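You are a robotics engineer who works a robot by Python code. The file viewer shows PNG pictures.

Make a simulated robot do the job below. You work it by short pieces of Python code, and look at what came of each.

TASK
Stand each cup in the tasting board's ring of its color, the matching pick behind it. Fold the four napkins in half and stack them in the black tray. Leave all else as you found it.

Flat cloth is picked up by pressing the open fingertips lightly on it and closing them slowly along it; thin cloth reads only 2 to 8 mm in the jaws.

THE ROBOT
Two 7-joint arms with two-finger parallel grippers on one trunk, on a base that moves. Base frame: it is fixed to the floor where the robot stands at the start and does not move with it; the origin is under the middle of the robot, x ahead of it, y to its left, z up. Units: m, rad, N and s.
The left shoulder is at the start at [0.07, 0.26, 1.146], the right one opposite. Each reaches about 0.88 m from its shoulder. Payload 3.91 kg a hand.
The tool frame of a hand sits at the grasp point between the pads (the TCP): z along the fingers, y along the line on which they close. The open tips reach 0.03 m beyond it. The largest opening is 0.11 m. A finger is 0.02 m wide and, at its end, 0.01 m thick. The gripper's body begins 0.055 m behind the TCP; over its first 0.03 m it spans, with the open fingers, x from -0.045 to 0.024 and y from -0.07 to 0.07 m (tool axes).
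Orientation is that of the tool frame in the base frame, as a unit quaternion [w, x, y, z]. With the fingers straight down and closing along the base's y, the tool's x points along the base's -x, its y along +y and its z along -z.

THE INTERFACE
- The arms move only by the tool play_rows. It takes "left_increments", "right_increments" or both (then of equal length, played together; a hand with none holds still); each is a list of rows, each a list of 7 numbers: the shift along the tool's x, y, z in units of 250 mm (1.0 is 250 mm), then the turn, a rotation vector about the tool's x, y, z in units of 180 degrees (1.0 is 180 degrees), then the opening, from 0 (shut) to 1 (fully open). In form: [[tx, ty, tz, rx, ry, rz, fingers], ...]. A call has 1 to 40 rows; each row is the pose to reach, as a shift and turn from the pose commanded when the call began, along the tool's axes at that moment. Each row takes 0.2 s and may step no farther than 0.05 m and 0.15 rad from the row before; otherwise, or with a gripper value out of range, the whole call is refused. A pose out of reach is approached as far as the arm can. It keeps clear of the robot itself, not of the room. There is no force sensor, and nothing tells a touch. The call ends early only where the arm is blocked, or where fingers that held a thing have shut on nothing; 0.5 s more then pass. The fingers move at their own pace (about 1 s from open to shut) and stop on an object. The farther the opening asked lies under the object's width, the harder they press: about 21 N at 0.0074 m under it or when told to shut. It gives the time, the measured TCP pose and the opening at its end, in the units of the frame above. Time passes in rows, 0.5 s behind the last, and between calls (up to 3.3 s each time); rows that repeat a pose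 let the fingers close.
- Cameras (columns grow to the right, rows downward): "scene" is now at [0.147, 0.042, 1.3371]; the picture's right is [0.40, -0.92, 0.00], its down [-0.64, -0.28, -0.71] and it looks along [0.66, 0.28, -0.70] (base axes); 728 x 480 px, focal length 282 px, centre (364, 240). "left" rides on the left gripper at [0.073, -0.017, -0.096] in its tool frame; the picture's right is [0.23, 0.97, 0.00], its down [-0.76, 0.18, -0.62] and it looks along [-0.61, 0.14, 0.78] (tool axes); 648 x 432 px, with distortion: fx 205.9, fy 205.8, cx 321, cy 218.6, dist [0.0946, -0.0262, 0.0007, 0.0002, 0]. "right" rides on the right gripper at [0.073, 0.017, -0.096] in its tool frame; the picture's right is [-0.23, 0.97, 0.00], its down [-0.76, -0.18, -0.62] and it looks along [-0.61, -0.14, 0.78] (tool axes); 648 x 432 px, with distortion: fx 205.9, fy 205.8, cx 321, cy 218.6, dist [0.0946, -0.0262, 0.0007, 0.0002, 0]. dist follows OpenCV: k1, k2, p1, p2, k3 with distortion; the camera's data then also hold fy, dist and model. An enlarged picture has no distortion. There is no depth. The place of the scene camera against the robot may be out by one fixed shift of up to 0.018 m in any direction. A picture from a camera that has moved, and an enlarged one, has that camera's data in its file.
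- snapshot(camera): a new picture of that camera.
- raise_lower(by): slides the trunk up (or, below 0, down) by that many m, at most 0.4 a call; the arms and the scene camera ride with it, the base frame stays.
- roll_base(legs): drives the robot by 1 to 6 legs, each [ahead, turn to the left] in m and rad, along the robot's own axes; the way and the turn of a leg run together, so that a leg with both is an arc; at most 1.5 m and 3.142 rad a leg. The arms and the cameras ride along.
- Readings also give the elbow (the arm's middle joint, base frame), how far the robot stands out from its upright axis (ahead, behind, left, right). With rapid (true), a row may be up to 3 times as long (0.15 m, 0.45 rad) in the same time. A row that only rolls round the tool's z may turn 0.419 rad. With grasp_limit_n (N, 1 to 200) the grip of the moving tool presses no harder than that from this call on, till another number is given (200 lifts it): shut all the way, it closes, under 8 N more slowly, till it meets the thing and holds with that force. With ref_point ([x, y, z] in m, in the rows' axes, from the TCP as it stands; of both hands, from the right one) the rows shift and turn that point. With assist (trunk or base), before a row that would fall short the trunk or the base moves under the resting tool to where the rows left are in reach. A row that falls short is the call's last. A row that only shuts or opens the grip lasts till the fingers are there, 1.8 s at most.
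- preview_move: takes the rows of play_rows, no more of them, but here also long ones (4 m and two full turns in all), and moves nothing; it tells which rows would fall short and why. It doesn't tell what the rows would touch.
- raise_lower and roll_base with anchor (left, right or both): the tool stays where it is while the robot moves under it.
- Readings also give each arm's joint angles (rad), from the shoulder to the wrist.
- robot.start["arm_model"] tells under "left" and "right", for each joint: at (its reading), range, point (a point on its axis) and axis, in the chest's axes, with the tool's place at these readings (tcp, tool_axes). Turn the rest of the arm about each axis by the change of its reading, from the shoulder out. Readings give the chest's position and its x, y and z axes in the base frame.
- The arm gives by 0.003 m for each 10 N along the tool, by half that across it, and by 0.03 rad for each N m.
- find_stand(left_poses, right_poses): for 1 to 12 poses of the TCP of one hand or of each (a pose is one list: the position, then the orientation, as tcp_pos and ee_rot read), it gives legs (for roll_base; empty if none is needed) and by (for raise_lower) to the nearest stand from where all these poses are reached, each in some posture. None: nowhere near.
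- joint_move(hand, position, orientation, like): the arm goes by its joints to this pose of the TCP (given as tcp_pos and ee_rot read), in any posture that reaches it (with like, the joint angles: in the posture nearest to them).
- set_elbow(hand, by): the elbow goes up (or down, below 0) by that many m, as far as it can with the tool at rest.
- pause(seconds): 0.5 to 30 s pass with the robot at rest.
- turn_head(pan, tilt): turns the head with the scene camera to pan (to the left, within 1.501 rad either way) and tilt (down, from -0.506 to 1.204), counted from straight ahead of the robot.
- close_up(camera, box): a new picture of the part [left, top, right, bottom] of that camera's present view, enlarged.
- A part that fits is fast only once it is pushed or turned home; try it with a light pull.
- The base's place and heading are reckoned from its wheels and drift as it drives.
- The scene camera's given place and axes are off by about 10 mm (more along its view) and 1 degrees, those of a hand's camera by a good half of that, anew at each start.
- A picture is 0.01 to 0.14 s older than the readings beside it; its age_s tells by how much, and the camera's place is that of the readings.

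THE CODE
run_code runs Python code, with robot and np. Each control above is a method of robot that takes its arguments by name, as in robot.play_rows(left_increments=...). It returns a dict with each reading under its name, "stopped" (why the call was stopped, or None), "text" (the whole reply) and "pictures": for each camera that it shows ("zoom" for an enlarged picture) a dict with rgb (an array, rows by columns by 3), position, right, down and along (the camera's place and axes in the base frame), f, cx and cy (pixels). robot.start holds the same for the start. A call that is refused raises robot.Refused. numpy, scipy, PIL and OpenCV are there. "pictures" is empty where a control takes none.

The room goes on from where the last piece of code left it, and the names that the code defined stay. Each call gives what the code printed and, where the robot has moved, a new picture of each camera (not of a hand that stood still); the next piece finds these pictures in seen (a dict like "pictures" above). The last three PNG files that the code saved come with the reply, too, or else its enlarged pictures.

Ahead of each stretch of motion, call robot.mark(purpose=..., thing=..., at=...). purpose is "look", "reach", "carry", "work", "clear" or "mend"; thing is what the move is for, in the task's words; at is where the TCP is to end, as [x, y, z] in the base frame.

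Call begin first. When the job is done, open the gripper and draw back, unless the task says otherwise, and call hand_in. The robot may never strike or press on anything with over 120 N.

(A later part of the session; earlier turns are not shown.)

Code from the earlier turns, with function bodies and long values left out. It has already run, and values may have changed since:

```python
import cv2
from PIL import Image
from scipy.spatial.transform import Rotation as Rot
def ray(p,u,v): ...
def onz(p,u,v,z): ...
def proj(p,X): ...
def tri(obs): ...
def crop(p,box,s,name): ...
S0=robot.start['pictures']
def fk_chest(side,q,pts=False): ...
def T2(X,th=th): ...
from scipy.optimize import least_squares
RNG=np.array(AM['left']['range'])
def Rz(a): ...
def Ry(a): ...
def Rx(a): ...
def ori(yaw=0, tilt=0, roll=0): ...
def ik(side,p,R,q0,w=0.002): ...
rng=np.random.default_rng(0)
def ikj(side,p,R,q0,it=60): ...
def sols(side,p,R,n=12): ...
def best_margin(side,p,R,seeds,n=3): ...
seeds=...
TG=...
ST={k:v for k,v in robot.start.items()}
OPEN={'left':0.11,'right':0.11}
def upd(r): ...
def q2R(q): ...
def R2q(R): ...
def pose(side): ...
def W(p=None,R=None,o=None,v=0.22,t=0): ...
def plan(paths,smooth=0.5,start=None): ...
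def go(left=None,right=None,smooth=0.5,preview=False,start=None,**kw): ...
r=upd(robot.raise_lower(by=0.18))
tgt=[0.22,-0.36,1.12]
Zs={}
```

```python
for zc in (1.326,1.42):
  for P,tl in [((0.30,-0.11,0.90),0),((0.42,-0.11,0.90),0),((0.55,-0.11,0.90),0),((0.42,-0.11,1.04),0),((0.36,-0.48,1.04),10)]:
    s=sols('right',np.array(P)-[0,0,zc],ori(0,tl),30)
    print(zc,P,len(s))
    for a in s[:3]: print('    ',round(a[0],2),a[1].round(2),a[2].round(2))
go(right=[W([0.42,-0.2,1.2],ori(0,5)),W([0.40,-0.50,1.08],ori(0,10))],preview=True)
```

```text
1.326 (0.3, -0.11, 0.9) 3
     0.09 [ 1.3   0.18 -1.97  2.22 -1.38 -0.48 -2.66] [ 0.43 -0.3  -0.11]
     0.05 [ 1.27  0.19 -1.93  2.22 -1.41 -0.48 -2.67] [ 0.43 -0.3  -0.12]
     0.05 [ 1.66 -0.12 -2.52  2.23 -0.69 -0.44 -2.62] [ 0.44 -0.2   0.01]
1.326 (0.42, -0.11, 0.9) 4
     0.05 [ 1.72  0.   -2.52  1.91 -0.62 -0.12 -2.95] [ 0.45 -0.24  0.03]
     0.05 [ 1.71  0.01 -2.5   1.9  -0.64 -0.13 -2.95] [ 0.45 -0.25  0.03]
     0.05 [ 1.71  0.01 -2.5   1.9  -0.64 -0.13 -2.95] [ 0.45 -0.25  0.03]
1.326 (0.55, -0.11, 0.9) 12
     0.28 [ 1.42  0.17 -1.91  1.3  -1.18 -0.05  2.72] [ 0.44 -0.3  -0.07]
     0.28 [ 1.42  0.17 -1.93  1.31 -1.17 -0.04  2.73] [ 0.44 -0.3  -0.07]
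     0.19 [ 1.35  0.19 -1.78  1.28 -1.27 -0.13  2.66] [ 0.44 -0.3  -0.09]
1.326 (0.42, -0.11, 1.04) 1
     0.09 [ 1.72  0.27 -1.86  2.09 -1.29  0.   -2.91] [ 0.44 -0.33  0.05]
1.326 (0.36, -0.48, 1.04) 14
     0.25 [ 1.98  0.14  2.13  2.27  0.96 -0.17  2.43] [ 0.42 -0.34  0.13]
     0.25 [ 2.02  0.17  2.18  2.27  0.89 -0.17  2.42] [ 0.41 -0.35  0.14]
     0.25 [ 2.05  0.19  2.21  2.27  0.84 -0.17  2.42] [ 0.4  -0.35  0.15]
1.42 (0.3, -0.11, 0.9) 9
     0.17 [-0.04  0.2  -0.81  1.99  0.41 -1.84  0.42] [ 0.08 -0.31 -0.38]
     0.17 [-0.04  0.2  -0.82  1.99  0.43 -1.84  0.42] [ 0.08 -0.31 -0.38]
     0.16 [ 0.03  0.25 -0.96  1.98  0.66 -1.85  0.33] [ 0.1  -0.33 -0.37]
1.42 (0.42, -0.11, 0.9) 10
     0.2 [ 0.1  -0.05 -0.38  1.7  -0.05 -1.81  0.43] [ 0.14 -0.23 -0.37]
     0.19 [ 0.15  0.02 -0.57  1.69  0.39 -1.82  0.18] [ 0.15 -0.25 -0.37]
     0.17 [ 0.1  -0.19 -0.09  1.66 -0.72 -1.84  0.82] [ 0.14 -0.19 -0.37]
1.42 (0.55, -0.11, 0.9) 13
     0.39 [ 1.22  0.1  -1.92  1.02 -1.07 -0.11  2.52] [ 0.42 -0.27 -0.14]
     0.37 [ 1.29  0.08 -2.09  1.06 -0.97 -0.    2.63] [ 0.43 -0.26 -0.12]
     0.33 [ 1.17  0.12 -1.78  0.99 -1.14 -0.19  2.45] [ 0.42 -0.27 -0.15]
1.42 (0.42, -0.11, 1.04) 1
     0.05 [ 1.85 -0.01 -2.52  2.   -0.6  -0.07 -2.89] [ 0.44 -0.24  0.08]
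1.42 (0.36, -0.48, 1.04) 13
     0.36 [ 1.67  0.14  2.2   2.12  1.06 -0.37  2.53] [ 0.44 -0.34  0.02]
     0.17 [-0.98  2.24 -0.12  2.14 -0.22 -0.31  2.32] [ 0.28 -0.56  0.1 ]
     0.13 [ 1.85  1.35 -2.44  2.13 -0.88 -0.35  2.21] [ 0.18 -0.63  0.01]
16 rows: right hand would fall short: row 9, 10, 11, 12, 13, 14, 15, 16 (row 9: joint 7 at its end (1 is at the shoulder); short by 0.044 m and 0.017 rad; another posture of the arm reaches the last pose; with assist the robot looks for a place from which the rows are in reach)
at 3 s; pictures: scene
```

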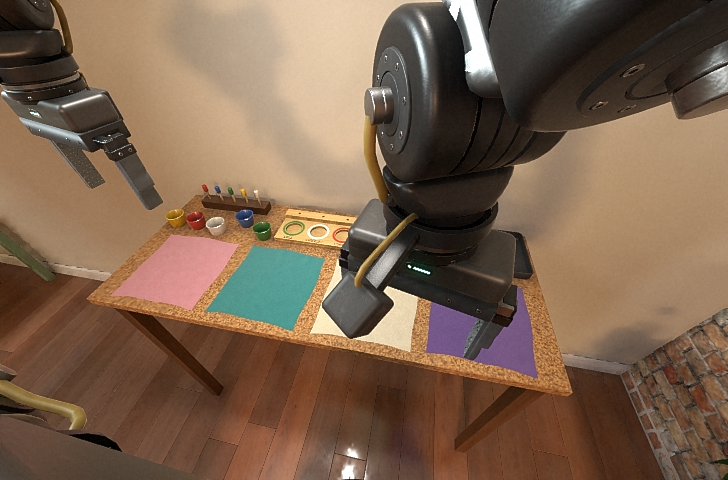

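```python
pR=np.array([0.44,-0.50,1.06]);RR_=ori(-15,45)
q,e=ikj('right',pR-ST['chest position'],RR_,[0,0.4,0,2.0,0,-1.4,0.2]); print(q,e,fk_chest('right',q,True)[2][3])
# inspect the straight joint path
for a in np.linspace(0,1,9):
    T,R_,P,A=fk_chest('right',np.array(ST['right_joint angles'])*(1-a)+a*q,True); print(round(a,2),T+ST['chest position'],P[3]+ST['chest position'])
if e<1e-3:
    robot.mark(purpose='clear',thing='right hand out of the way of the cups and the board',at=pR.tolist())
    r=upd(robot.joint_move(hand='right',position=pR.tolist(),orientation=R2q(RR_),like=q.tolist())); print(r['text'])
```

```text
[ 0.4784 -0.1462  0.9548  2.3049  0.1524 -1.8719 -0.8976] 4.440728803875317e-05 [ 0.2599 -0.2303 -0.3274]
0.0 [0.3126 0.0465 1.2744] [ 0.3142 -0.1995  1.6102]
0.12 [0.2266 0.1576 1.3142] [ 0.3697 -0.1969  1.5503]
0.25 [0.1666 0.2047 1.4479] [ 0.4116 -0.1975  1.4795]
0.38 [0.1978 0.1574 1.6148] [ 0.4379 -0.201   1.3996]
0.5 [0.3266 0.0221 1.7154] [ 0.4459 -0.2065  1.3131]
0.62 [ 0.4879 -0.1602  1.6767] [ 0.433  -0.2133  1.2238]
0.75 [ 0.5886 -0.3335  1.5018] [ 0.3974 -0.2201  1.1371]
0.88 [ 0.5697 -0.4525  1.2649] [ 0.3389 -0.226   1.0595]
1.0 [ 0.44 -0.5   1.06] [ 0.2602 -0.2299  0.9982]
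Traceback (most recent call last):
  File "code12", line 8, in <module>
    r=upd(robot.joint_move(hand='right',position=pR.tolist(),orientation=R2q(RR_),like=q.tolist())); print(r['text'])
          ~~~~~~~~~~~~~~~~^^^^^^^^^^^^^^^^^^^^^^^^^^^^^^^^^^^^^^^^^^^^^^^^^^^^^^^^^^^^^^^^^^^^^^^^
Refused: it found no way there; nothing moved
at 3 s; pictures: scene
```

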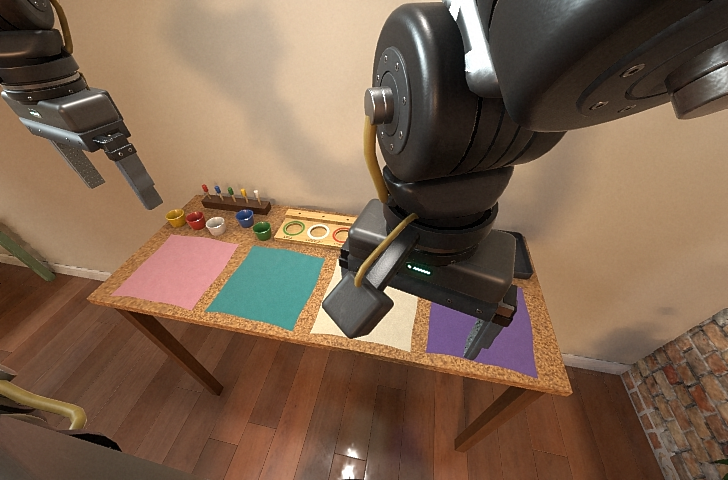

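```python
def pathdev(side,q0,q1):
    T=np.array([fk_chest(side,q0*(1-a)+a*q1)[0] for a in np.linspace(0,1,11)])
    d=T[-1]-T[0]; s=np.clip((T-T[0])@d/(d@d),0,1)
    return np.linalg.norm(T-T[0]-np.outer(s,d),axis=1).max(), min(T[0,2],T[-1,2])-T[:,2].min()
q0=np.array(ST['right_joint angles']); C=np.array(ST['chest position']); res=[]
for i in range(900):
    p=np.array([rng.uniform(0.35,0.52),rng.uniform(-0.55,-0.3),rng.uniform(1.0,1.1)]); yw=rng.uniform(-30,30); tl=rng.uniform(20,55)
    q,e=ikj('right',p-C,ori(yw,tl),[rng.uniform(0,0.8),rng.uniform(0.3,1.0),rng.uniform(-1.1,-0.3),2.0,0,-1.2,0.5],25)
    if e<1e-3:
        d,s=pathdev('right',q0,q); res.append((d,s,np.minimum(q-RNG[:,0],RNG[:,1]-q).min(),p,yw,tl,q))
res.sort(key=lambda a:a[0])
for a in [a for a in res if a[2]>0.15][:12]: print(np.round(a[:3],2),a[3].round(2),round(a[4]),round(a[5]),a[6].round(2))
```

```text
[0.11 0.   0.17] [ 0.48 -0.32  1.07] 24 53 [ 0.27  1.09 -0.31  2.35 -0.9  -0.63  1.62]
[0.11 0.   0.29] [ 0.51 -0.35  1.1 ] 30 50 [ 0.46  1.17 -0.34  2.22 -1.01 -0.38  1.62]
[0.12 0.   0.23] [ 0.46 -0.39  1.09] 25 42 [ 0.42  1.39 -0.43  2.28 -0.95 -0.32  1.75]
[0.12 0.   0.2 ] [ 0.47 -0.32  1.04] 27 55 [ 0.3   1.29 -0.69  2.31 -0.38 -0.56  1.39]
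[0.12 0.   0.19] [ 0.44 -0.32  1.01] 28 53 [ 0.14  1.3  -0.69  2.32 -0.24 -0.56  1.25]
[0.12 0.   0.19] [ 0.43 -0.39  1.03] 19 35 [ 0.55  1.35 -0.71  2.32 -1.01 -0.51  1.9 ]
[0.12 0.   0.15] [ 0.49 -0.31  1.05] 12 52 [ 0.42  0.96 -0.44  2.36 -1.12 -0.93  1.92]
[0.12 0.   0.22] [ 0.42 -0.43  1.06] 21 31 [ 0.47  1.49 -0.56  2.29 -1.04 -0.29  1.85]
[0.12 0.   0.22] [ 0.44 -0.42  1.07] 23 41 [ 0.41  1.54 -0.62  2.29 -0.72 -0.33  1.72]
[0.12 0.   0.18] [ 0.38 -0.4   1.03] 28 51 [-0.15  1.71 -0.77  2.34  0.22 -0.3   1.21]
[0.12 0.   0.26] [ 0.49 -0.32  1.02] 21 46 [ 0.36  0.97 -0.37  2.25 -1.11 -0.71  1.71]
[0.12 0.   0.26] [ 0.43 -0.45  1.08] 20 34 [ 0.42  1.55 -0.49  2.25 -0.95 -0.23  1.82]
at 3 s; pictures: none, as the robot has not moved
```

```python
pR=np.array([0.45,-0.45,1.05]);RR_=ori(15,38)
q,e=ikj('right',pR-C,RR_,[0.4,1.3,-0.5,2.25,-0.8,-0.4,1.7]); print(q,e,pathdev('right',q0,q))
robot.mark(purpose='clear',thing='right hand out of the way of the cups and the board',at=pR.tolist())
r=upd(robot.joint_move(hand='right',position=pR.tolist(),orientation=R2q(RR_),like=q.tolist())); print(r['text'])
```

```text
[ 0.2918  1.507  -0.5033  2.2082 -0.7783 -0.3753  1.7738] 9.8984390429198e-05 (np.float64(0.13723235495595743), np.float64(0.0))
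t: 7.7
left_tcp_pos: [0.322, 0.4666, 1.3093]
left_ee_rot: [0.0, 0.0, 1.0, 0.0]
left_opening: 0.11
left_joint angles: [0.098, 2.386, 0.084, 2.196, -1.154, 0.745, 2.354]
left_elbow: [0.074, 0.518, 1.605]
right_tcp_pos: [0.4504, -0.4505, 1.0503]
right_ee_rot: [0.324, -0.124, 0.937, 0.041]
right_opening: 0.11
right_joint angles: [0.318, 1.51, -0.532, 2.208, -0.773, -0.379, 1.772]
right_elbow: [0.108, -0.637, 1.297]
trunk travel left (down, up): [-0.836, 0.104]
robot x, y, heading: [-0.0007, 0.0027, 0.002]
stands out: [0.49, 0.28, 0.6, 0.71]
chest position: [0.0001, -0.0001, 1.3257]
chest axes: [[1.0, 0.0, -0.0001], [0.0, 1.0, 0.0001], [0.0001, -0.0001, 1.0]]
head pan, tilt: [0.407, 0.775]
at 8 s; pictures: scene, right
```

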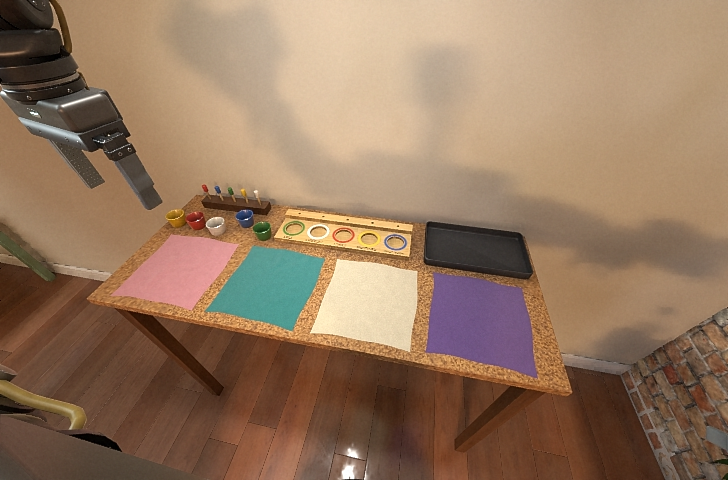

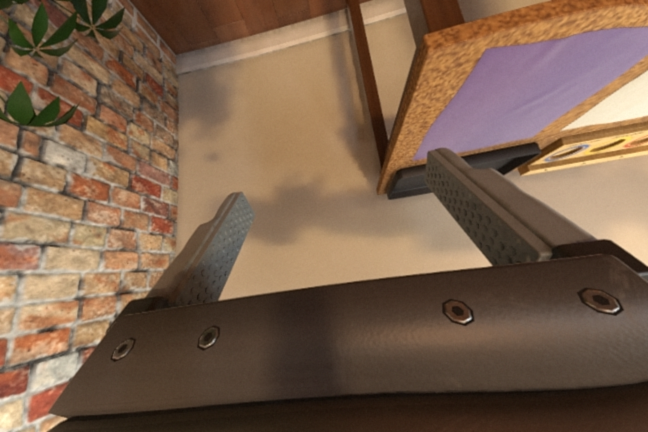

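```python
S2=dict(seen)
def cu(cam,box,key=None):
    p=robot.close_up(camera=cam,box=[int(b) for b in box])['pictures']['zoom']
    if key: Zs[key]=p
    return p
cu('scene',[158,172,286,256],'s2a');cu('scene',[270,185,420,284],'s2b');cu('scene',[410,200,550,292],'s2c');
```

```text
at 8 s; pictures: 021_zoom.png, 022_zoom.png, 023_zoom.png
```

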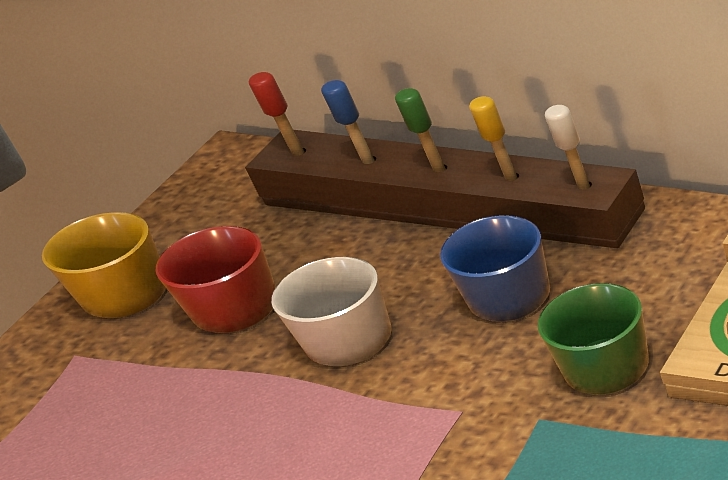

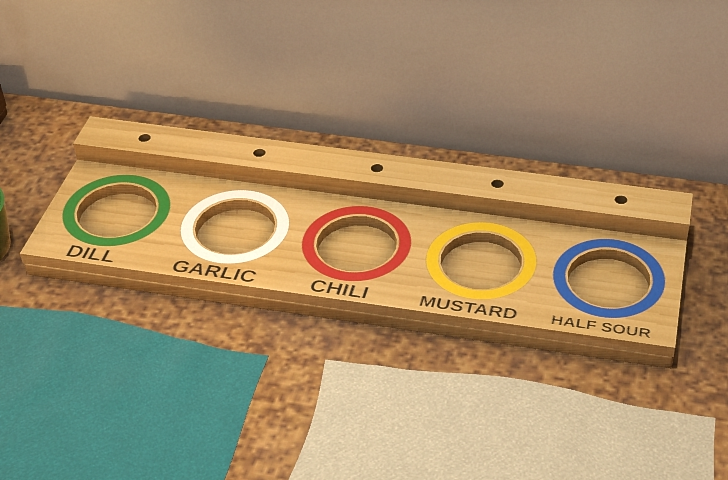

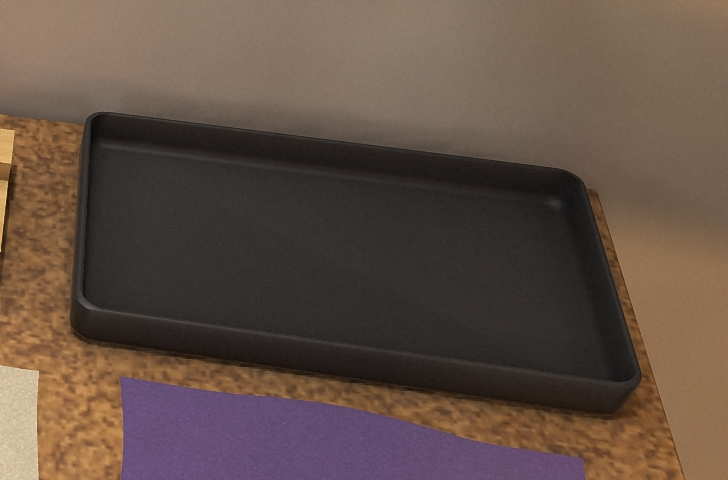

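```python
th=np.radians(12.7)
def T2(X): 
    c,s=np.cos(th),np.sin(th); X=np.array(X); return np.array([c*X[0]+s*X[1],-s*X[0]+c*X[1],X[2]])
def B2(U):
    c,s=np.cos(th),np.sin(th); return np.array([c*U[0]-s*U[1],s*U[0]+c*U[1],U[2]])
a,b,c_=Zs['s2a'],Zs['s2b'],Zs['s2c'];la,lb,ra=Zs['l1a'],Zs['l1b'],Zs['r1a']
for n,o in {'ring g':[(b,117,209),(la,498,203)],'ring w':[(b,235,226),(la,406,203)],'ring r':[(b,357,242),(la,315,203)],'ring y':[(b,482,260),(la,223,203),(ra,472,142)],'ring b':[(b,609,277),(ra,386,168)],
 'ring y hands':[(la,223,203),(ra,472,142)],
 'hole g':[(b,144,138),(la,499,262)],'hole w':[(b,259,153),(la,411,262)],'hole r':[(b,377,168),(ra,575,166)],'hole y':[(b,497,184),(ra,486,191)],'hole b':[(b,621,200),(ra,403,215)],
 'cup g':[(a,591,315),(lb,146,186)],'cup b':[(a,492,245),(lb,236,226)],'cup y':[(a,97,241),(lb,500,192)],
 'tray NL':[(c_,76,302),(ra,280,152)],'tray NR':[(c_,640,383),(ra,32,232)],'tray FL':[(c_,90,113),(ra,328,260)]}.items():
    X,e=tri(o);print(n,T2(X),np.round(e,4))
for n,(u,v) in {'y':(97,241),'r':(209,256),'w':(325,288),'b':(492,245),'g':(591,315),'gL':(538,325),'gR':(644,303)}.items(): print('cup',n,T2(onz(a,u,v,0.912)))
for n,(u,v) in {'NL':(76,302),'NR':(640,383),'FL':(90,113),'FR':(580,172)}.items(): print('tray',n,T2(onz(c_,u,v,0.895)))
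```

```text
ring g [0.7682 0.3524 0.9108] [0.0029 0.0029]
ring w [0.7713 0.2726 0.907 ] [0.0023 0.0023]
ring r [0.7762 0.1919 0.9021] [0.0023 0.0023]
ring y [0.7759 0.1115 0.9045] [0.0032 0.0034 0.0042]
ring b [0.7165 0.0268 0.9613] [0.0022 0.0022]
ring y hands [0.7727 0.1138 0.908 ] [0.0032 0.0032]
hole g [0.8266 0.3525 0.924 ] [0.003 0.003]
hole w [0.8313 0.2727 0.9194] [0.0027 0.0027]
hole r [0.7898 0.1791 0.9584] [0.0006 0.0006]
hole y [0.7803 0.1019 0.9654] [0.0013 0.0013]
hole b [0.7746 0.0267 0.9699] [0.0025 0.0025]
cup g [0.7273 0.4362 0.937 ] [0.0029 0.0029]
cup b [0.7661 0.5126 0.942 ] [0.0035 0.0035]
cup y [0.7003 0.6955 0.9727] [0.0016 0.0016]
tray NL [ 0.9208 -0.0869  0.6966] [0.0015 0.0015]
tray NR [ 0.8706 -0.4567  0.745 ] [0.0001 0.0001]
tray FL [ 0.8383 -0.0577  0.9486] [0.0041 0.0041]
cup y [0.7637 0.7727 0.912 ]
cup r [0.7634 0.6989 0.912 ]
cup w [0.7497 0.6159 0.912 ]
cup b [0.8034 0.5402 0.912 ]
cup g [0.7561 0.4553 0.912 ]
cup gL [0.7428 0.4808 0.912 ]
cup gR [0.7713 0.4301 0.912 ]
tray NL [ 0.7344 -0.0649  0.895 ]
tray NR [ 0.7312 -0.3663  0.895 ]
tray FL [ 0.9024 -0.0683  0.895 ]
tray FR [ 0.9017 -0.3692  0.895 ]
at 8 s; pictures: none, as the robot has not moved
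```

```python
robot.mark(purpose='reach',thing='cups',at=[0.49,0.587,1.31])
r=upd(robot.roll_base(legs=[[0,0.61],[0.205,0],[0,-0.61]])); print(r['text'])
```

```text
t: 13.3
left_tcp_pos: [0.4896, 0.5802, 1.3096]
left_ee_rot: [0.0, 0.003, 1.0, 0.0]
left_opening: 0.11
left_joint angles: [0.098, 2.386, 0.084, 2.194, -1.154, 0.747, 2.353]
left_elbow: [0.241, 0.633, 1.605]
right_tcp_pos: [0.6117, -0.3372, 1.0503]
right_ee_rot: [0.323, -0.121, 0.938, 0.043]
right_opening: 0.11
right_joint angles: [0.318, 1.511, -0.532, 2.206, -0.771, -0.368, 1.772]
right_elbow: [0.268, -0.522, 1.298]
trunk travel left (down, up): [-0.836, 0.104]
robot x, y, heading: [0.1625, 0.1142, -0.01]
stands out: [0.49, 0.28, 0.6, 0.71]
chest position: [0.1645, 0.1154, 1.3257]
chest axes: [[1.0, -0.0058, -0.0001], [0.0058, 1.0, -0.0001], [0.0001, 0.0001, 1.0]]
head pan, tilt: [0.407, 0.775]
at 13 s; pictures: scene, right, left
```

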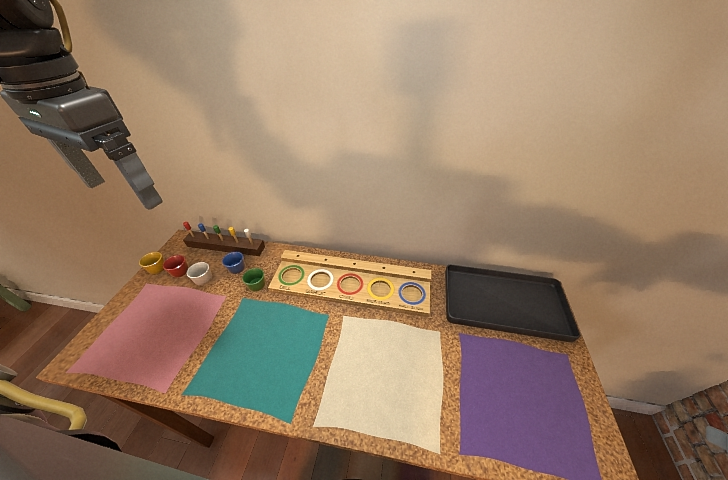

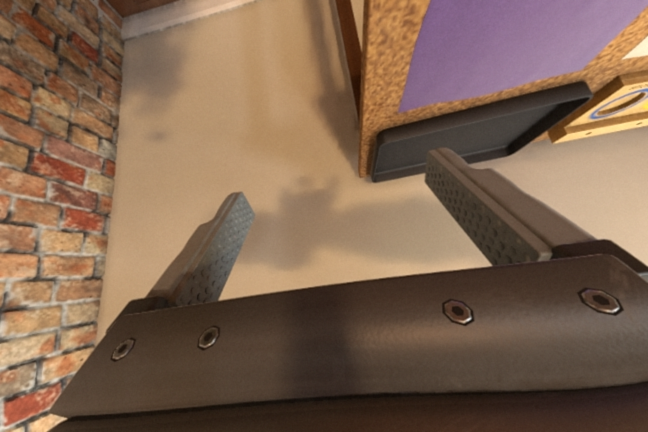

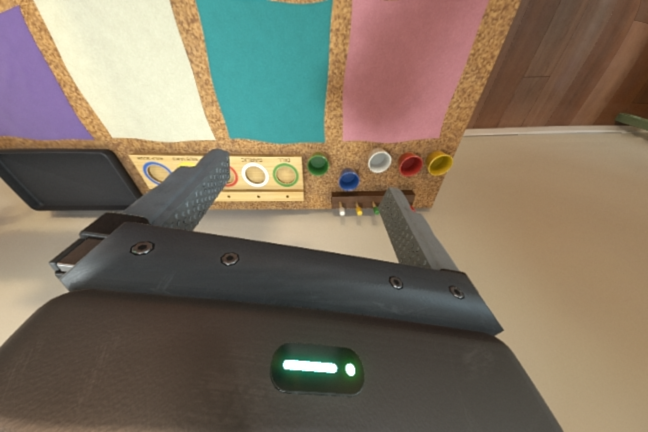

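```python
S3=dict(seen)
cu('scene',[130,205,280,304],'s3a');cu('scene',[262,222,442,341],'s3b');cu('left',[298,128,468,241],'l3a');
```

```text
at 13 s; pictures: 026_zoom.png, 027_zoom.png, 028_zoom.png
```

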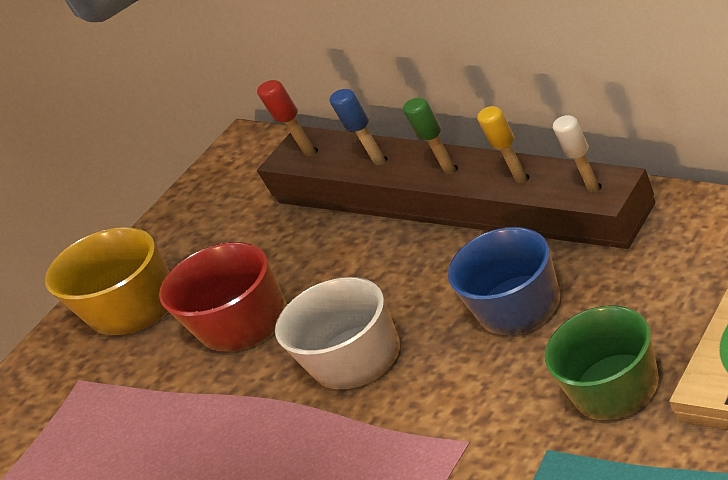

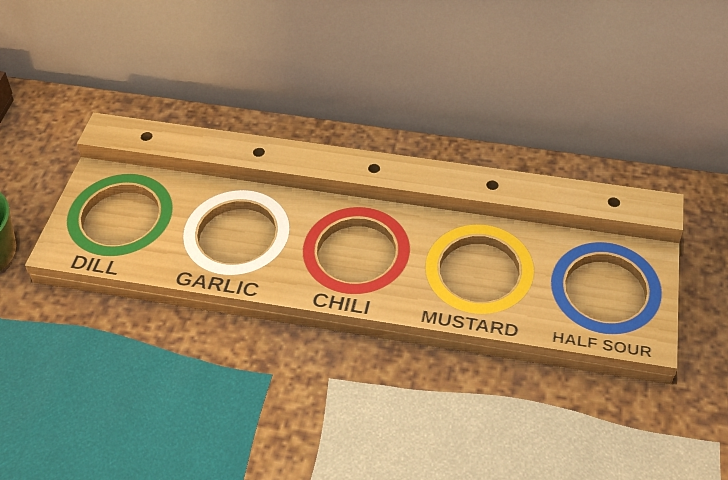

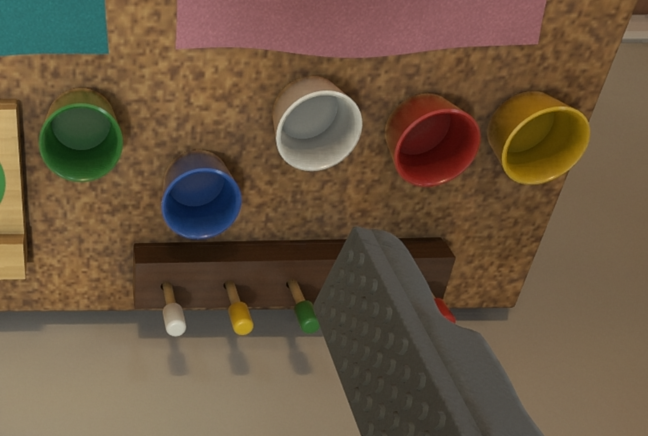

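```python
cu('left',[120,110,330,250],'l3b');cu('scene',[430,240,600,352],'s3c');cu('right',[350,50,648,249],'r3a');
```

```text
at 13 s; pictures: 029_zoom.png, 030_zoom.png, 031_zoom.png
```

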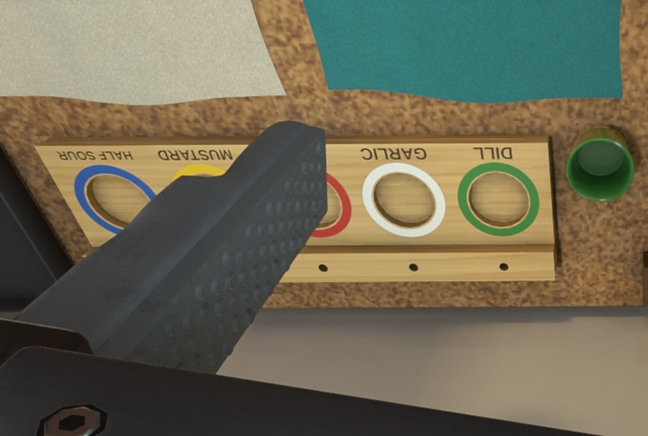

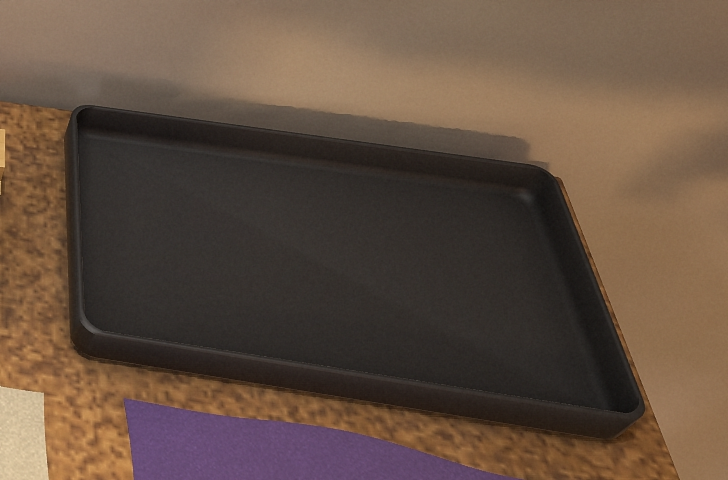

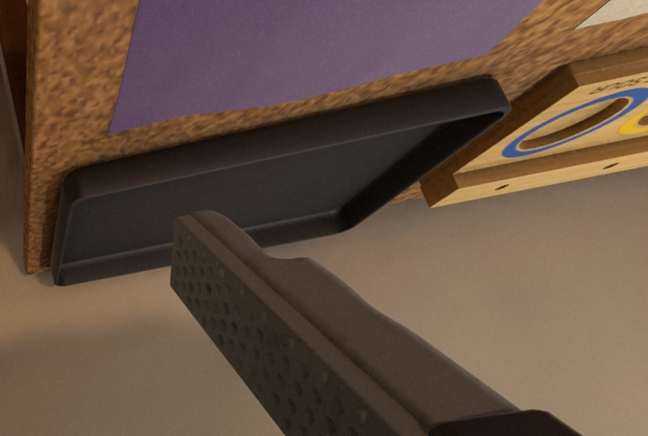

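```python
def blob(p,u,v,r=9):
    g=p['rgb'].astype(float).mean(2); u0,v0=int(round(u)),int(round(v))
    w=g[v0-r:v0+r+1,u0-r:u0+r+1]; bg=np.percentile(w,65); lo=np.percentile(w,2)
    m=np.clip(((bg+lo)/2+0.2*(bg-lo)-w)/(0.4*(bg-lo)),0,1)
    n,lab=cv2.connectedComponents((m>0.05).astype(np.uint8)); ids=lab[r-2:r+3,r-2:r+3]; k=np.bincount(ids[ids>0]).argmax(); m=m*(lab==k)
    yy,xx=np.mgrid[-r:r+1,-r:r+1]; return u0+(m*xx).sum()/m.sum(),v0+(m*yy).sum()/m.sum()
OBS=[]
def add(p,cam,stand,d,s=1.0):
    for n,(u,v) in d.items():
        if n.startswith('H'): u,v=blob(p,u,v,9 if p['f']<1500 else 11)
        OBS.append((p,cam,stand,n,float(u),float(v),s))
add(Zs['s2b'],'scene',0,{'Hg':(144,138),'Hw':(259,153),'Hr':(377,168),'Hy':(497,184),'Hb':(621,200),'Rg':(117,209),'Rw':(235,226),'Rr':(357,242),'Ry':(482,260),'Rb':(609,277),'N_tFR':(268,355),'N_cFL':(326,360),'N_cFR':(715,418)})
add(Zs['s2a'],'scene',0,{'Cg':(591,315),'Cb':(492,245),'Cy':(97,241),'Cr':(209,256),'Cw':(325,288),'N_pFR':(461,410),'N_pFL':(75,357),'N_tFL':(539,421)},1.5)
add(Zs['l1a'],'left',0,{'Hg':(499,262),'Hw':(411,262),'Rg':(498,203),'Rw':(406,203),'Rr':(315,203),'Ry':(223,203),'N_tFR':(342,108),'N_cFL':(302,113),'N_tFL':(622,118)})
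add(Zs['l1b'],'left',0,{'Cg':(146,186),'Cb':(236,226),'Cy':(500,192),'N_pFR':(221,114),'N_pFL':(499,115)},1.5)
add(Zs['r1a'],'right',0,{'Hr':(575,166),'Hy':(486,191),'Hb':(403,215),'Ry':(472,142),'Rb':(386,168),'N_cFR':(283,123),'N_vFL':(244,140),'N_vFR':(35,204)})
add(Zs['s3b'],'scene',1,{'Hg':(146,136),'Hw':(258,152),'Hr':(374,168),'Hy':(492,185),'Hb':(614,202),'Rg':(120,214),'Rw':(236,231),'Rr':(356,249),'Ry':(480,268),'Rb':(606,287),'N_tFR':(272,375),'N_cFL':(329,379),'N_cFR':(719,442)})
add(Zs['s3a'],'scene',1,{'Cg':(599,347),'Cb':(500,263),'Cy':(102,263),'Cr':(215,280),'Cw':(330,315),'N_pFR':(469,441),'N_pFL':(79,381),'N_tFL':(547,451)},1.5)
add(Zs['l3a'],'left',1,{'Cg':(81,143),'Cb':(202,203),'Cw':(318,130),'Cr':(437,147),'Cy':(545,146),'N_pFR':(176,48),'N_pFL':(540,44),'N_tFL':(108,53)},1.5)
add(Zs['l3b'],'left',1,{'Hg':(504,267),'Hw':(414,267),'Hr':(323,268),'Rg':(498,199),'Rw':(404,199),'N_tFR':(329,89),'N_cFL':(287,95),'N_tFL':(622,96)})
add(Zs['s3c'],'scene',1,{'N_vFL':(125,400)})
add(Zs['r3a'],'right',1,{'Hb':(502,188),'Hy':(612,166),'N_vFR':(108,132),'N_vFL':(491,53),'N_cFR':(577,28)})
add(S0['scene'],'scene',0,{'N_tNL':(175,266),'N_tNR':(278,288),'N_pNL':(64,249),'N_pNR':(158,265),'N_cNL':(299,290),'N_cNR':(421,310),'N_tFR':(319,213)})
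add(S0['left'],'left',0,{'N_tNL':(371,144),'N_tNR':(232,137),'N_pNL':(537,139),'N_pNR':(391,143),'N_cNL':(206,139),'N_cNR':(51,134)})
add(S0['right'],'right',0,{'N_tNR':(541,122),'N_cNL':(502,140),'N_cNR':(346,202),'N_cFR':(381,274)})
CAL={c:np.zeros(6) for c in('scene','left','right')}; DR={}
CUR=1
def fix(p,cam,cal=None,dr=None):
    cal=CAL[cam] if cal is None else cal
    M=np.array([p['right'],p['down'],p['along']]).T; U,_,Vt=np.linalg.svd(M); M=U@Vt
    pos=np.array(p['position'])+M@cal[:3]; M=M@Rot.from_rotvec(cal[3:]).as_matrix()
    if dr is not None:
        R=Rz(dr[2]); pos=R@pos+[dr[0],dr[1],0]; M=R@M
    q=dict(p); q.update(position=pos,right=M[:,0],down=M[:,1],along=M[:,2]); return q
PT={}
def ba(verbose=True,ref=1):
    global PT
    names=sorted({o[3] for o in OBS}); stands=sorted({o[2] for o in OBS}-{ref}); cams=['scene','left','right']
    groups={}
    for o in OBS: groups.setdefault(id(o[0]),[]).append(o)
    for n in names:
        if n not in PT:
            oo=[(fix(o[0],o[1]),o[4],o[5]) for o in OBS if o[3]==n]
            PT[n]=onz(*oo[0],0.9)
    x0=np.r_[np.concatenate([CAL[c] for c in cams]),np.concatenate([DR.get(s,np.zeros(3)) for s in stands]),np.concatenate([PT[n] for n in names])]
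    ix={n:i for i,n in enumerate(names)}
    def unp(x): return {c:x[6*i:6*i+6] for i,c in enumerate(cams)},{s:x[18+3*i:21+3*i] for i,s in enumerate(stands)},x[18+3*len(stands):].reshape(-1,3)
    def f(x,show=False):
        cal,dr,P=unp(x); r=[]
        for g in groups.values():
            q=fix(g[0][0],g[0][1],cal[g[0][1]],dr.get(g[0][2]))
            uv=np.atleast_2d(proj(q,P[[ix[o[3]] for o in g]])); e=(uv-[[o[4],o[5]] for o in g])
            sg=np.array([o[6] for o in g])*np.hypot(0.8,q['f']*0.0007)
            r.append((e/sg[:,None]).ravel())
            if show: print(g[0][1],round(q['f']),' '.join(f'{o[3]}:{a[0]:.1f},{a[1]:.1f}' for o,a in zip(g,e) if np.abs(a).max()>1.5))
        r.append(cal['scene']/[.012,.012,.015,.015,.015,.015])
        for c in('left','right'): r.append(cal[c]/[.004,.004,.005,.008,.008,.008])
        for s in stands: r.append(dr[s]/[.01,.01,.02])
        for pre,s in (('H',2e-4),('R',2e-4),('C',5e-4),('N_',1e-3),('K',3e-4),('P',5e-4)):
            z=P[[ix[n] for n in names if n.startswith(pre)],2]
            if len(z): r.append((z-z.mean())/s)
        for pre,order in (('H','gwryb'),('R','gwryb'),('K','rbgyw')):
            if all(pre+c in ix for c in order):
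                Q=P[[ix[pre+c] for c in order]]; r.append((np.diff(Q,2,axis=0)/2e-4).ravel())
        return np.concatenate(r)
    s=least_squares(f,x0,loss='soft_l1',x_scale=0.01)
    cal,dr,P=unp(s.x); CAL.update(cal); DR.update(dr); PT.update({n:P[ix[n]] for n in names})
    sd=np.sqrt(np.diag(np.linalg.inv(s.jac.T@s.jac))); SD=unp(sd)
    if verbose:
        f(s.x,True)
        for c in cams: print(c,CAL[c],'sd',SD[0][c])
        print(DR)
        for n in names: print(n,T2(PT[n]),SD[2][ix[n]])
ba()
```

```text
scene 1367 
scene 1604 Cg:-0.3,1.6 N_pFL:-0.8,-1.8 N_tFL:0.4,-1.8
left 756 
left 755 Cy:1.7,0.2
right 656 
scene 1137 
scene 1367 Cg:-0.2,-1.9
left 805 
left 653 
scene 1208 
right 470 
scene 282 
left 206 
right 206 
scene [ 0.0096 -0.0003  0.0075 -0.0015 -0.0025 -0.0074] sd [0.0054 0.0031 0.0048 0.0028 0.0048 0.0036]
left [ 0.0095  0.0049 -0.0078 -0.0035  0.0074  0.0027] sd [0.0054 0.0036 0.0036 0.0037 0.0048 0.0042]
right [-0.0031 -0.001   0.0079  0.0012 -0.0101  0.0017] sd [0.0049 0.0033 0.0039 0.0035 0.0038 0.0042]
{0: array([-0.0008,  0.0005,  0.0076])}
Cb [0.8134 0.5512 0.8927] [0.0028 0.0053 0.004 ]
Cg [0.7664 0.4638 0.8927] [0.0027 0.005  0.004 ]
Cr [0.7697 0.7109 0.8927] [0.0032 0.0058 0.004 ]
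Cw [0.7574 0.6266 0.8928] [0.003  0.0055 0.004 ]
Cy [0.7687 0.7857 0.8928] [0.0035 0.0062 0.004 ]
Hb [0.8692 0.0282 0.8876] [0.0026 0.0049 0.0038]
Hg [0.8662 0.3717 0.8876] [0.0022 0.0049 0.0038]
Hr [0.8677 0.2    0.8876] [0.0022 0.0049 0.0038]
Hw [0.867  0.2859 0.8876] [0.0021 0.0049 0.0038]
Hy [0.8684 0.1141 0.8876] [0.0024 0.0049 0.0038]
N_cFL [0.7171 0.1982 0.852 ] [0.0027 0.0048 0.0038]
N_cFR [ 0.718  -0.0508  0.8528] [0.003  0.005  0.0037]
N_cNL [0.4668 0.1989 0.8525] [0.0033 0.0049 0.0037]
N_cNR [ 0.4692 -0.0495  0.8525] [0.0039 0.0051 0.0037]
N_pFL [0.712  0.7801 0.8521] [0.0036 0.006  0.0038]
N_pFR [0.7153 0.5299 0.8526] [0.0029 0.0052 0.0037]
N_pNL [0.4637 0.7757 0.8526] [0.0042 0.0071 0.0037]
N_pNR [0.4672 0.5282 0.8526] [0.0035 0.0056 0.0037]
N_tFL [0.7181 0.4828 0.8527] [0.0028 0.005  0.0037]
N_tFR [0.712  0.2351 0.8527] [0.0027 0.0048 0.0037]
N_tNL [0.4705 0.4918 0.8525] [0.0037 0.0056 0.0037]
N_tNR [0.4622 0.2441 0.8526] [0.0033 0.005  0.0037]
N_vFL [ 0.7223 -0.097   0.8534] [0.0031 0.005  0.0036]
N_vFR [ 0.7151 -0.3476  0.8526] [0.0047 0.0052 0.0036]
Rb [0.8067 0.0278 0.873 ] [0.0028 0.0049 0.0039]
Rg [0.8039 0.3711 0.873 ] [0.0024 0.0049 0.0039]
Rr [0.8053 0.1995 0.873 ] [0.0024 0.0048 0.0039]
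Rw [0.8046 0.2853 0.873 ] [0.0023 0.0048 0.0039]
Ry [0.806  0.1136 0.873 ] [0.0025 0.0048 0.0039]
at 13 s; pictures: none, as the robot has not moved
```

```python
def toolpts(side,P,T=None):
    p,R=T or pose(side); return p+np.atleast_2d(P)@R.T
def draw(p,pts,name=None,lines=(),col=(255,0,255),s=1,im=None):
    im=cv2.resize(p['rgb'],None,fx=s,fy=s,interpolation=cv2.INTER_CUBIC) if im is None else im
    if len(pts):
        for u,v in np.atleast_2d(proj(p,np.array(pts))):
            if abs(u)<5000 and abs(v)<5000: cv2.drawMarker(im,(int(round((u+.5)*s-.5)),int(round((v+.5)*s-.5))),col,cv2.MARKER_CROSS,7,1)
    for L in lines:
        uv=(np.atleast_2d(proj(p,np.array(L)))+.5)*s-.5; cv2.polylines(im,[np.round(np.clip(uv,-5000,5000)*16).astype(np.int32)],False,col,1,cv2.LINE_AA,4)
    if name: Image.fromarray(im).save(name)
    return im
def fingerlines(side,o):
    return [toolpts(side,[[-.01,y,-.03],[-.01,y,.03],[.01,y,.03],[.01,y,-.03]]) for y in (-o/2,o/2)]
for side in ('left','right'):
    p=cu(side,[140,110,520,330],side+'_fing')
    im=draw(p,[],lines=fingerlines(side,0.11),s=2)
    draw(fix(p,side),[],side+'.png',lines=fingerlines(side,0.11),col=(0,255,0),s=2,im=im)
```

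```text
at 13 s; pictures: left.png, right.png
```

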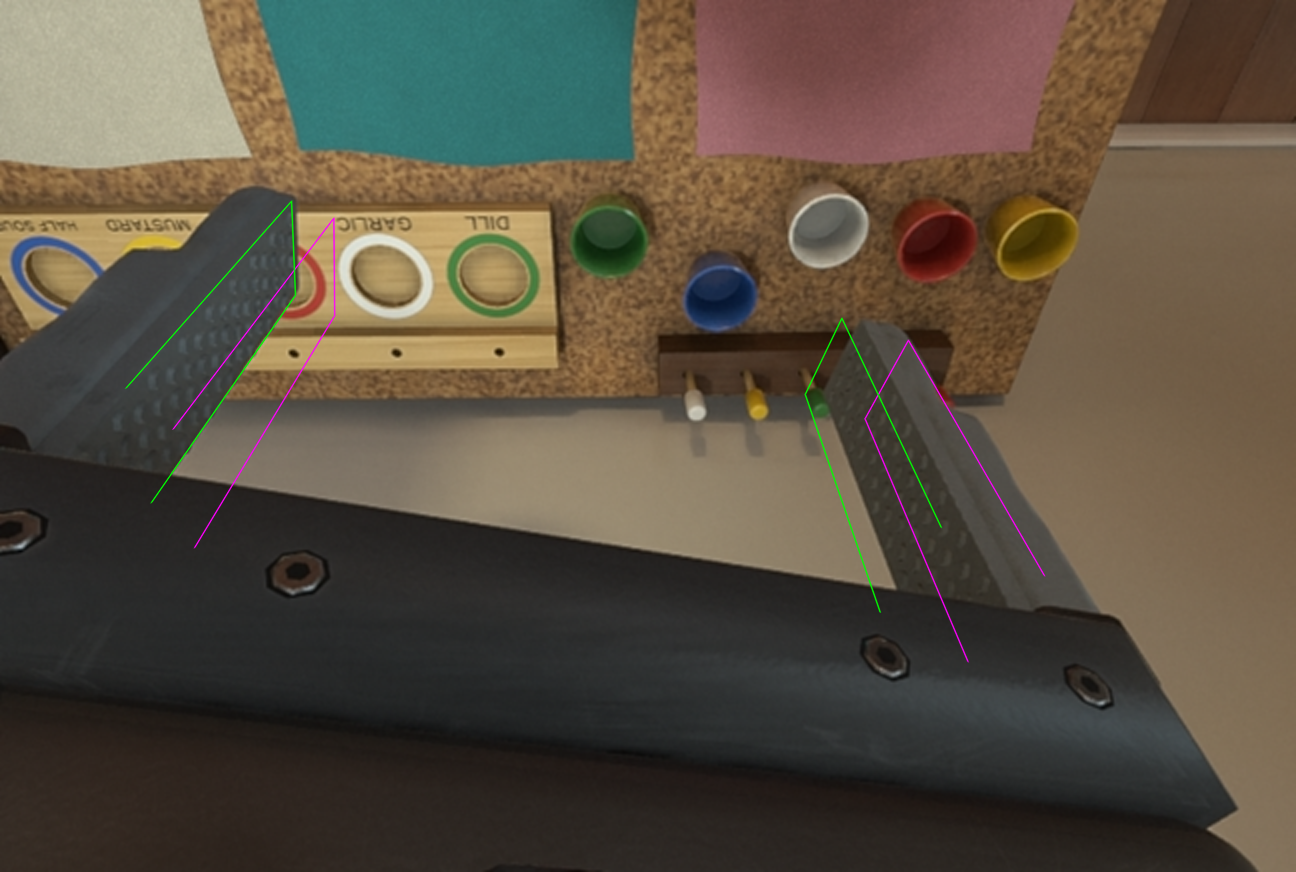

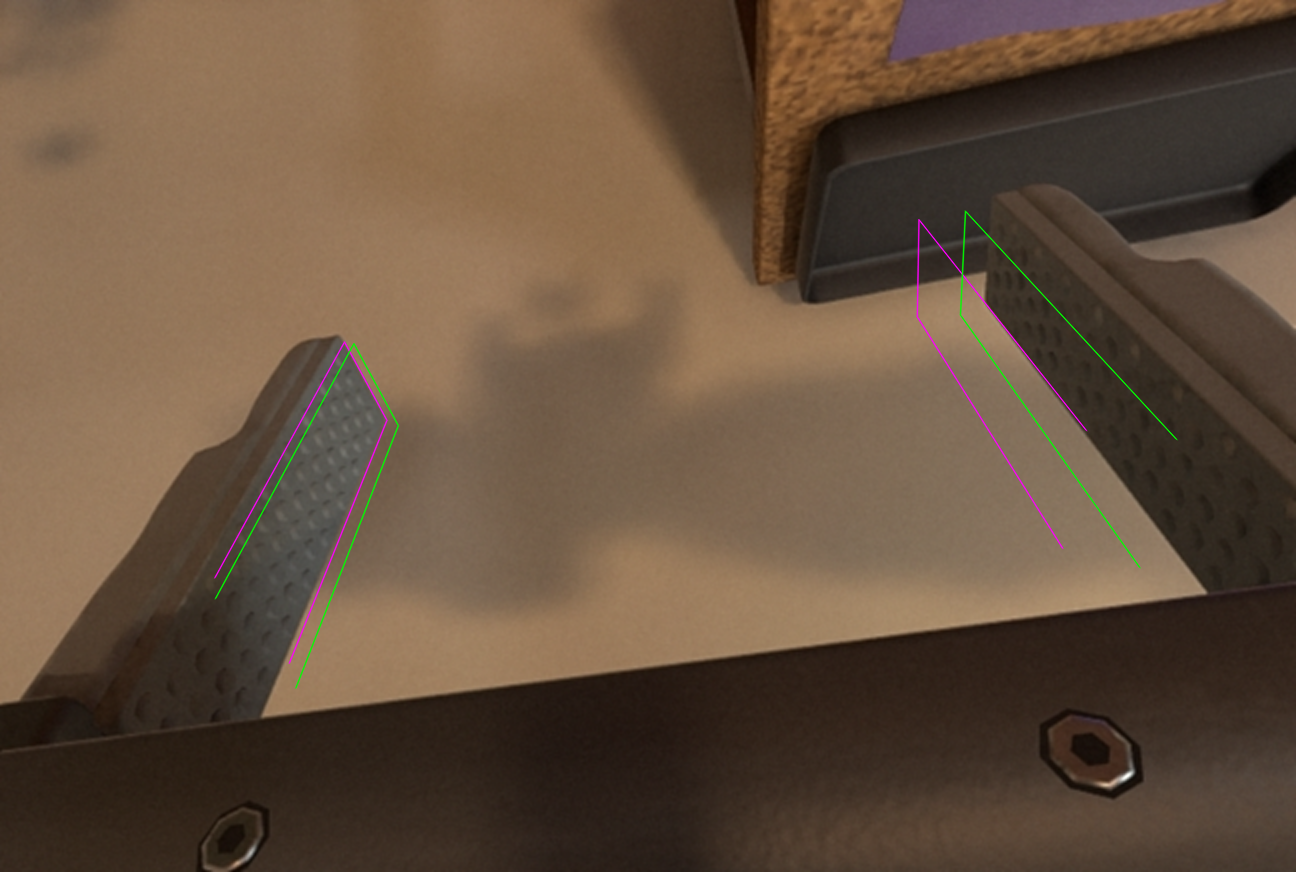

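```python
ims=[]
for side,box in [('left',[185,135,265,195]),('left',[350,175,430,235]),('right',[205,180,285,240]),('right',[395,135,485,195])]:
    box[2]=box[0]+90
    p=cu(side,box,f'{side}_tip{len(ims)}'); ims.append(np.clip((p['rgb']/255.)**0.7*255,0,255).astype(np.uint8))
print([i.shape for i in ims])
Image.fromarray(np.vstack([np.hstack(ims[:2]),np.hstack(ims[2:])])).save('a.png')
```

```text
[(436, 648, 3), (436, 648, 3), (436, 648, 3), (436, 648, 3)]
at 13 s; pictures: a.png
```

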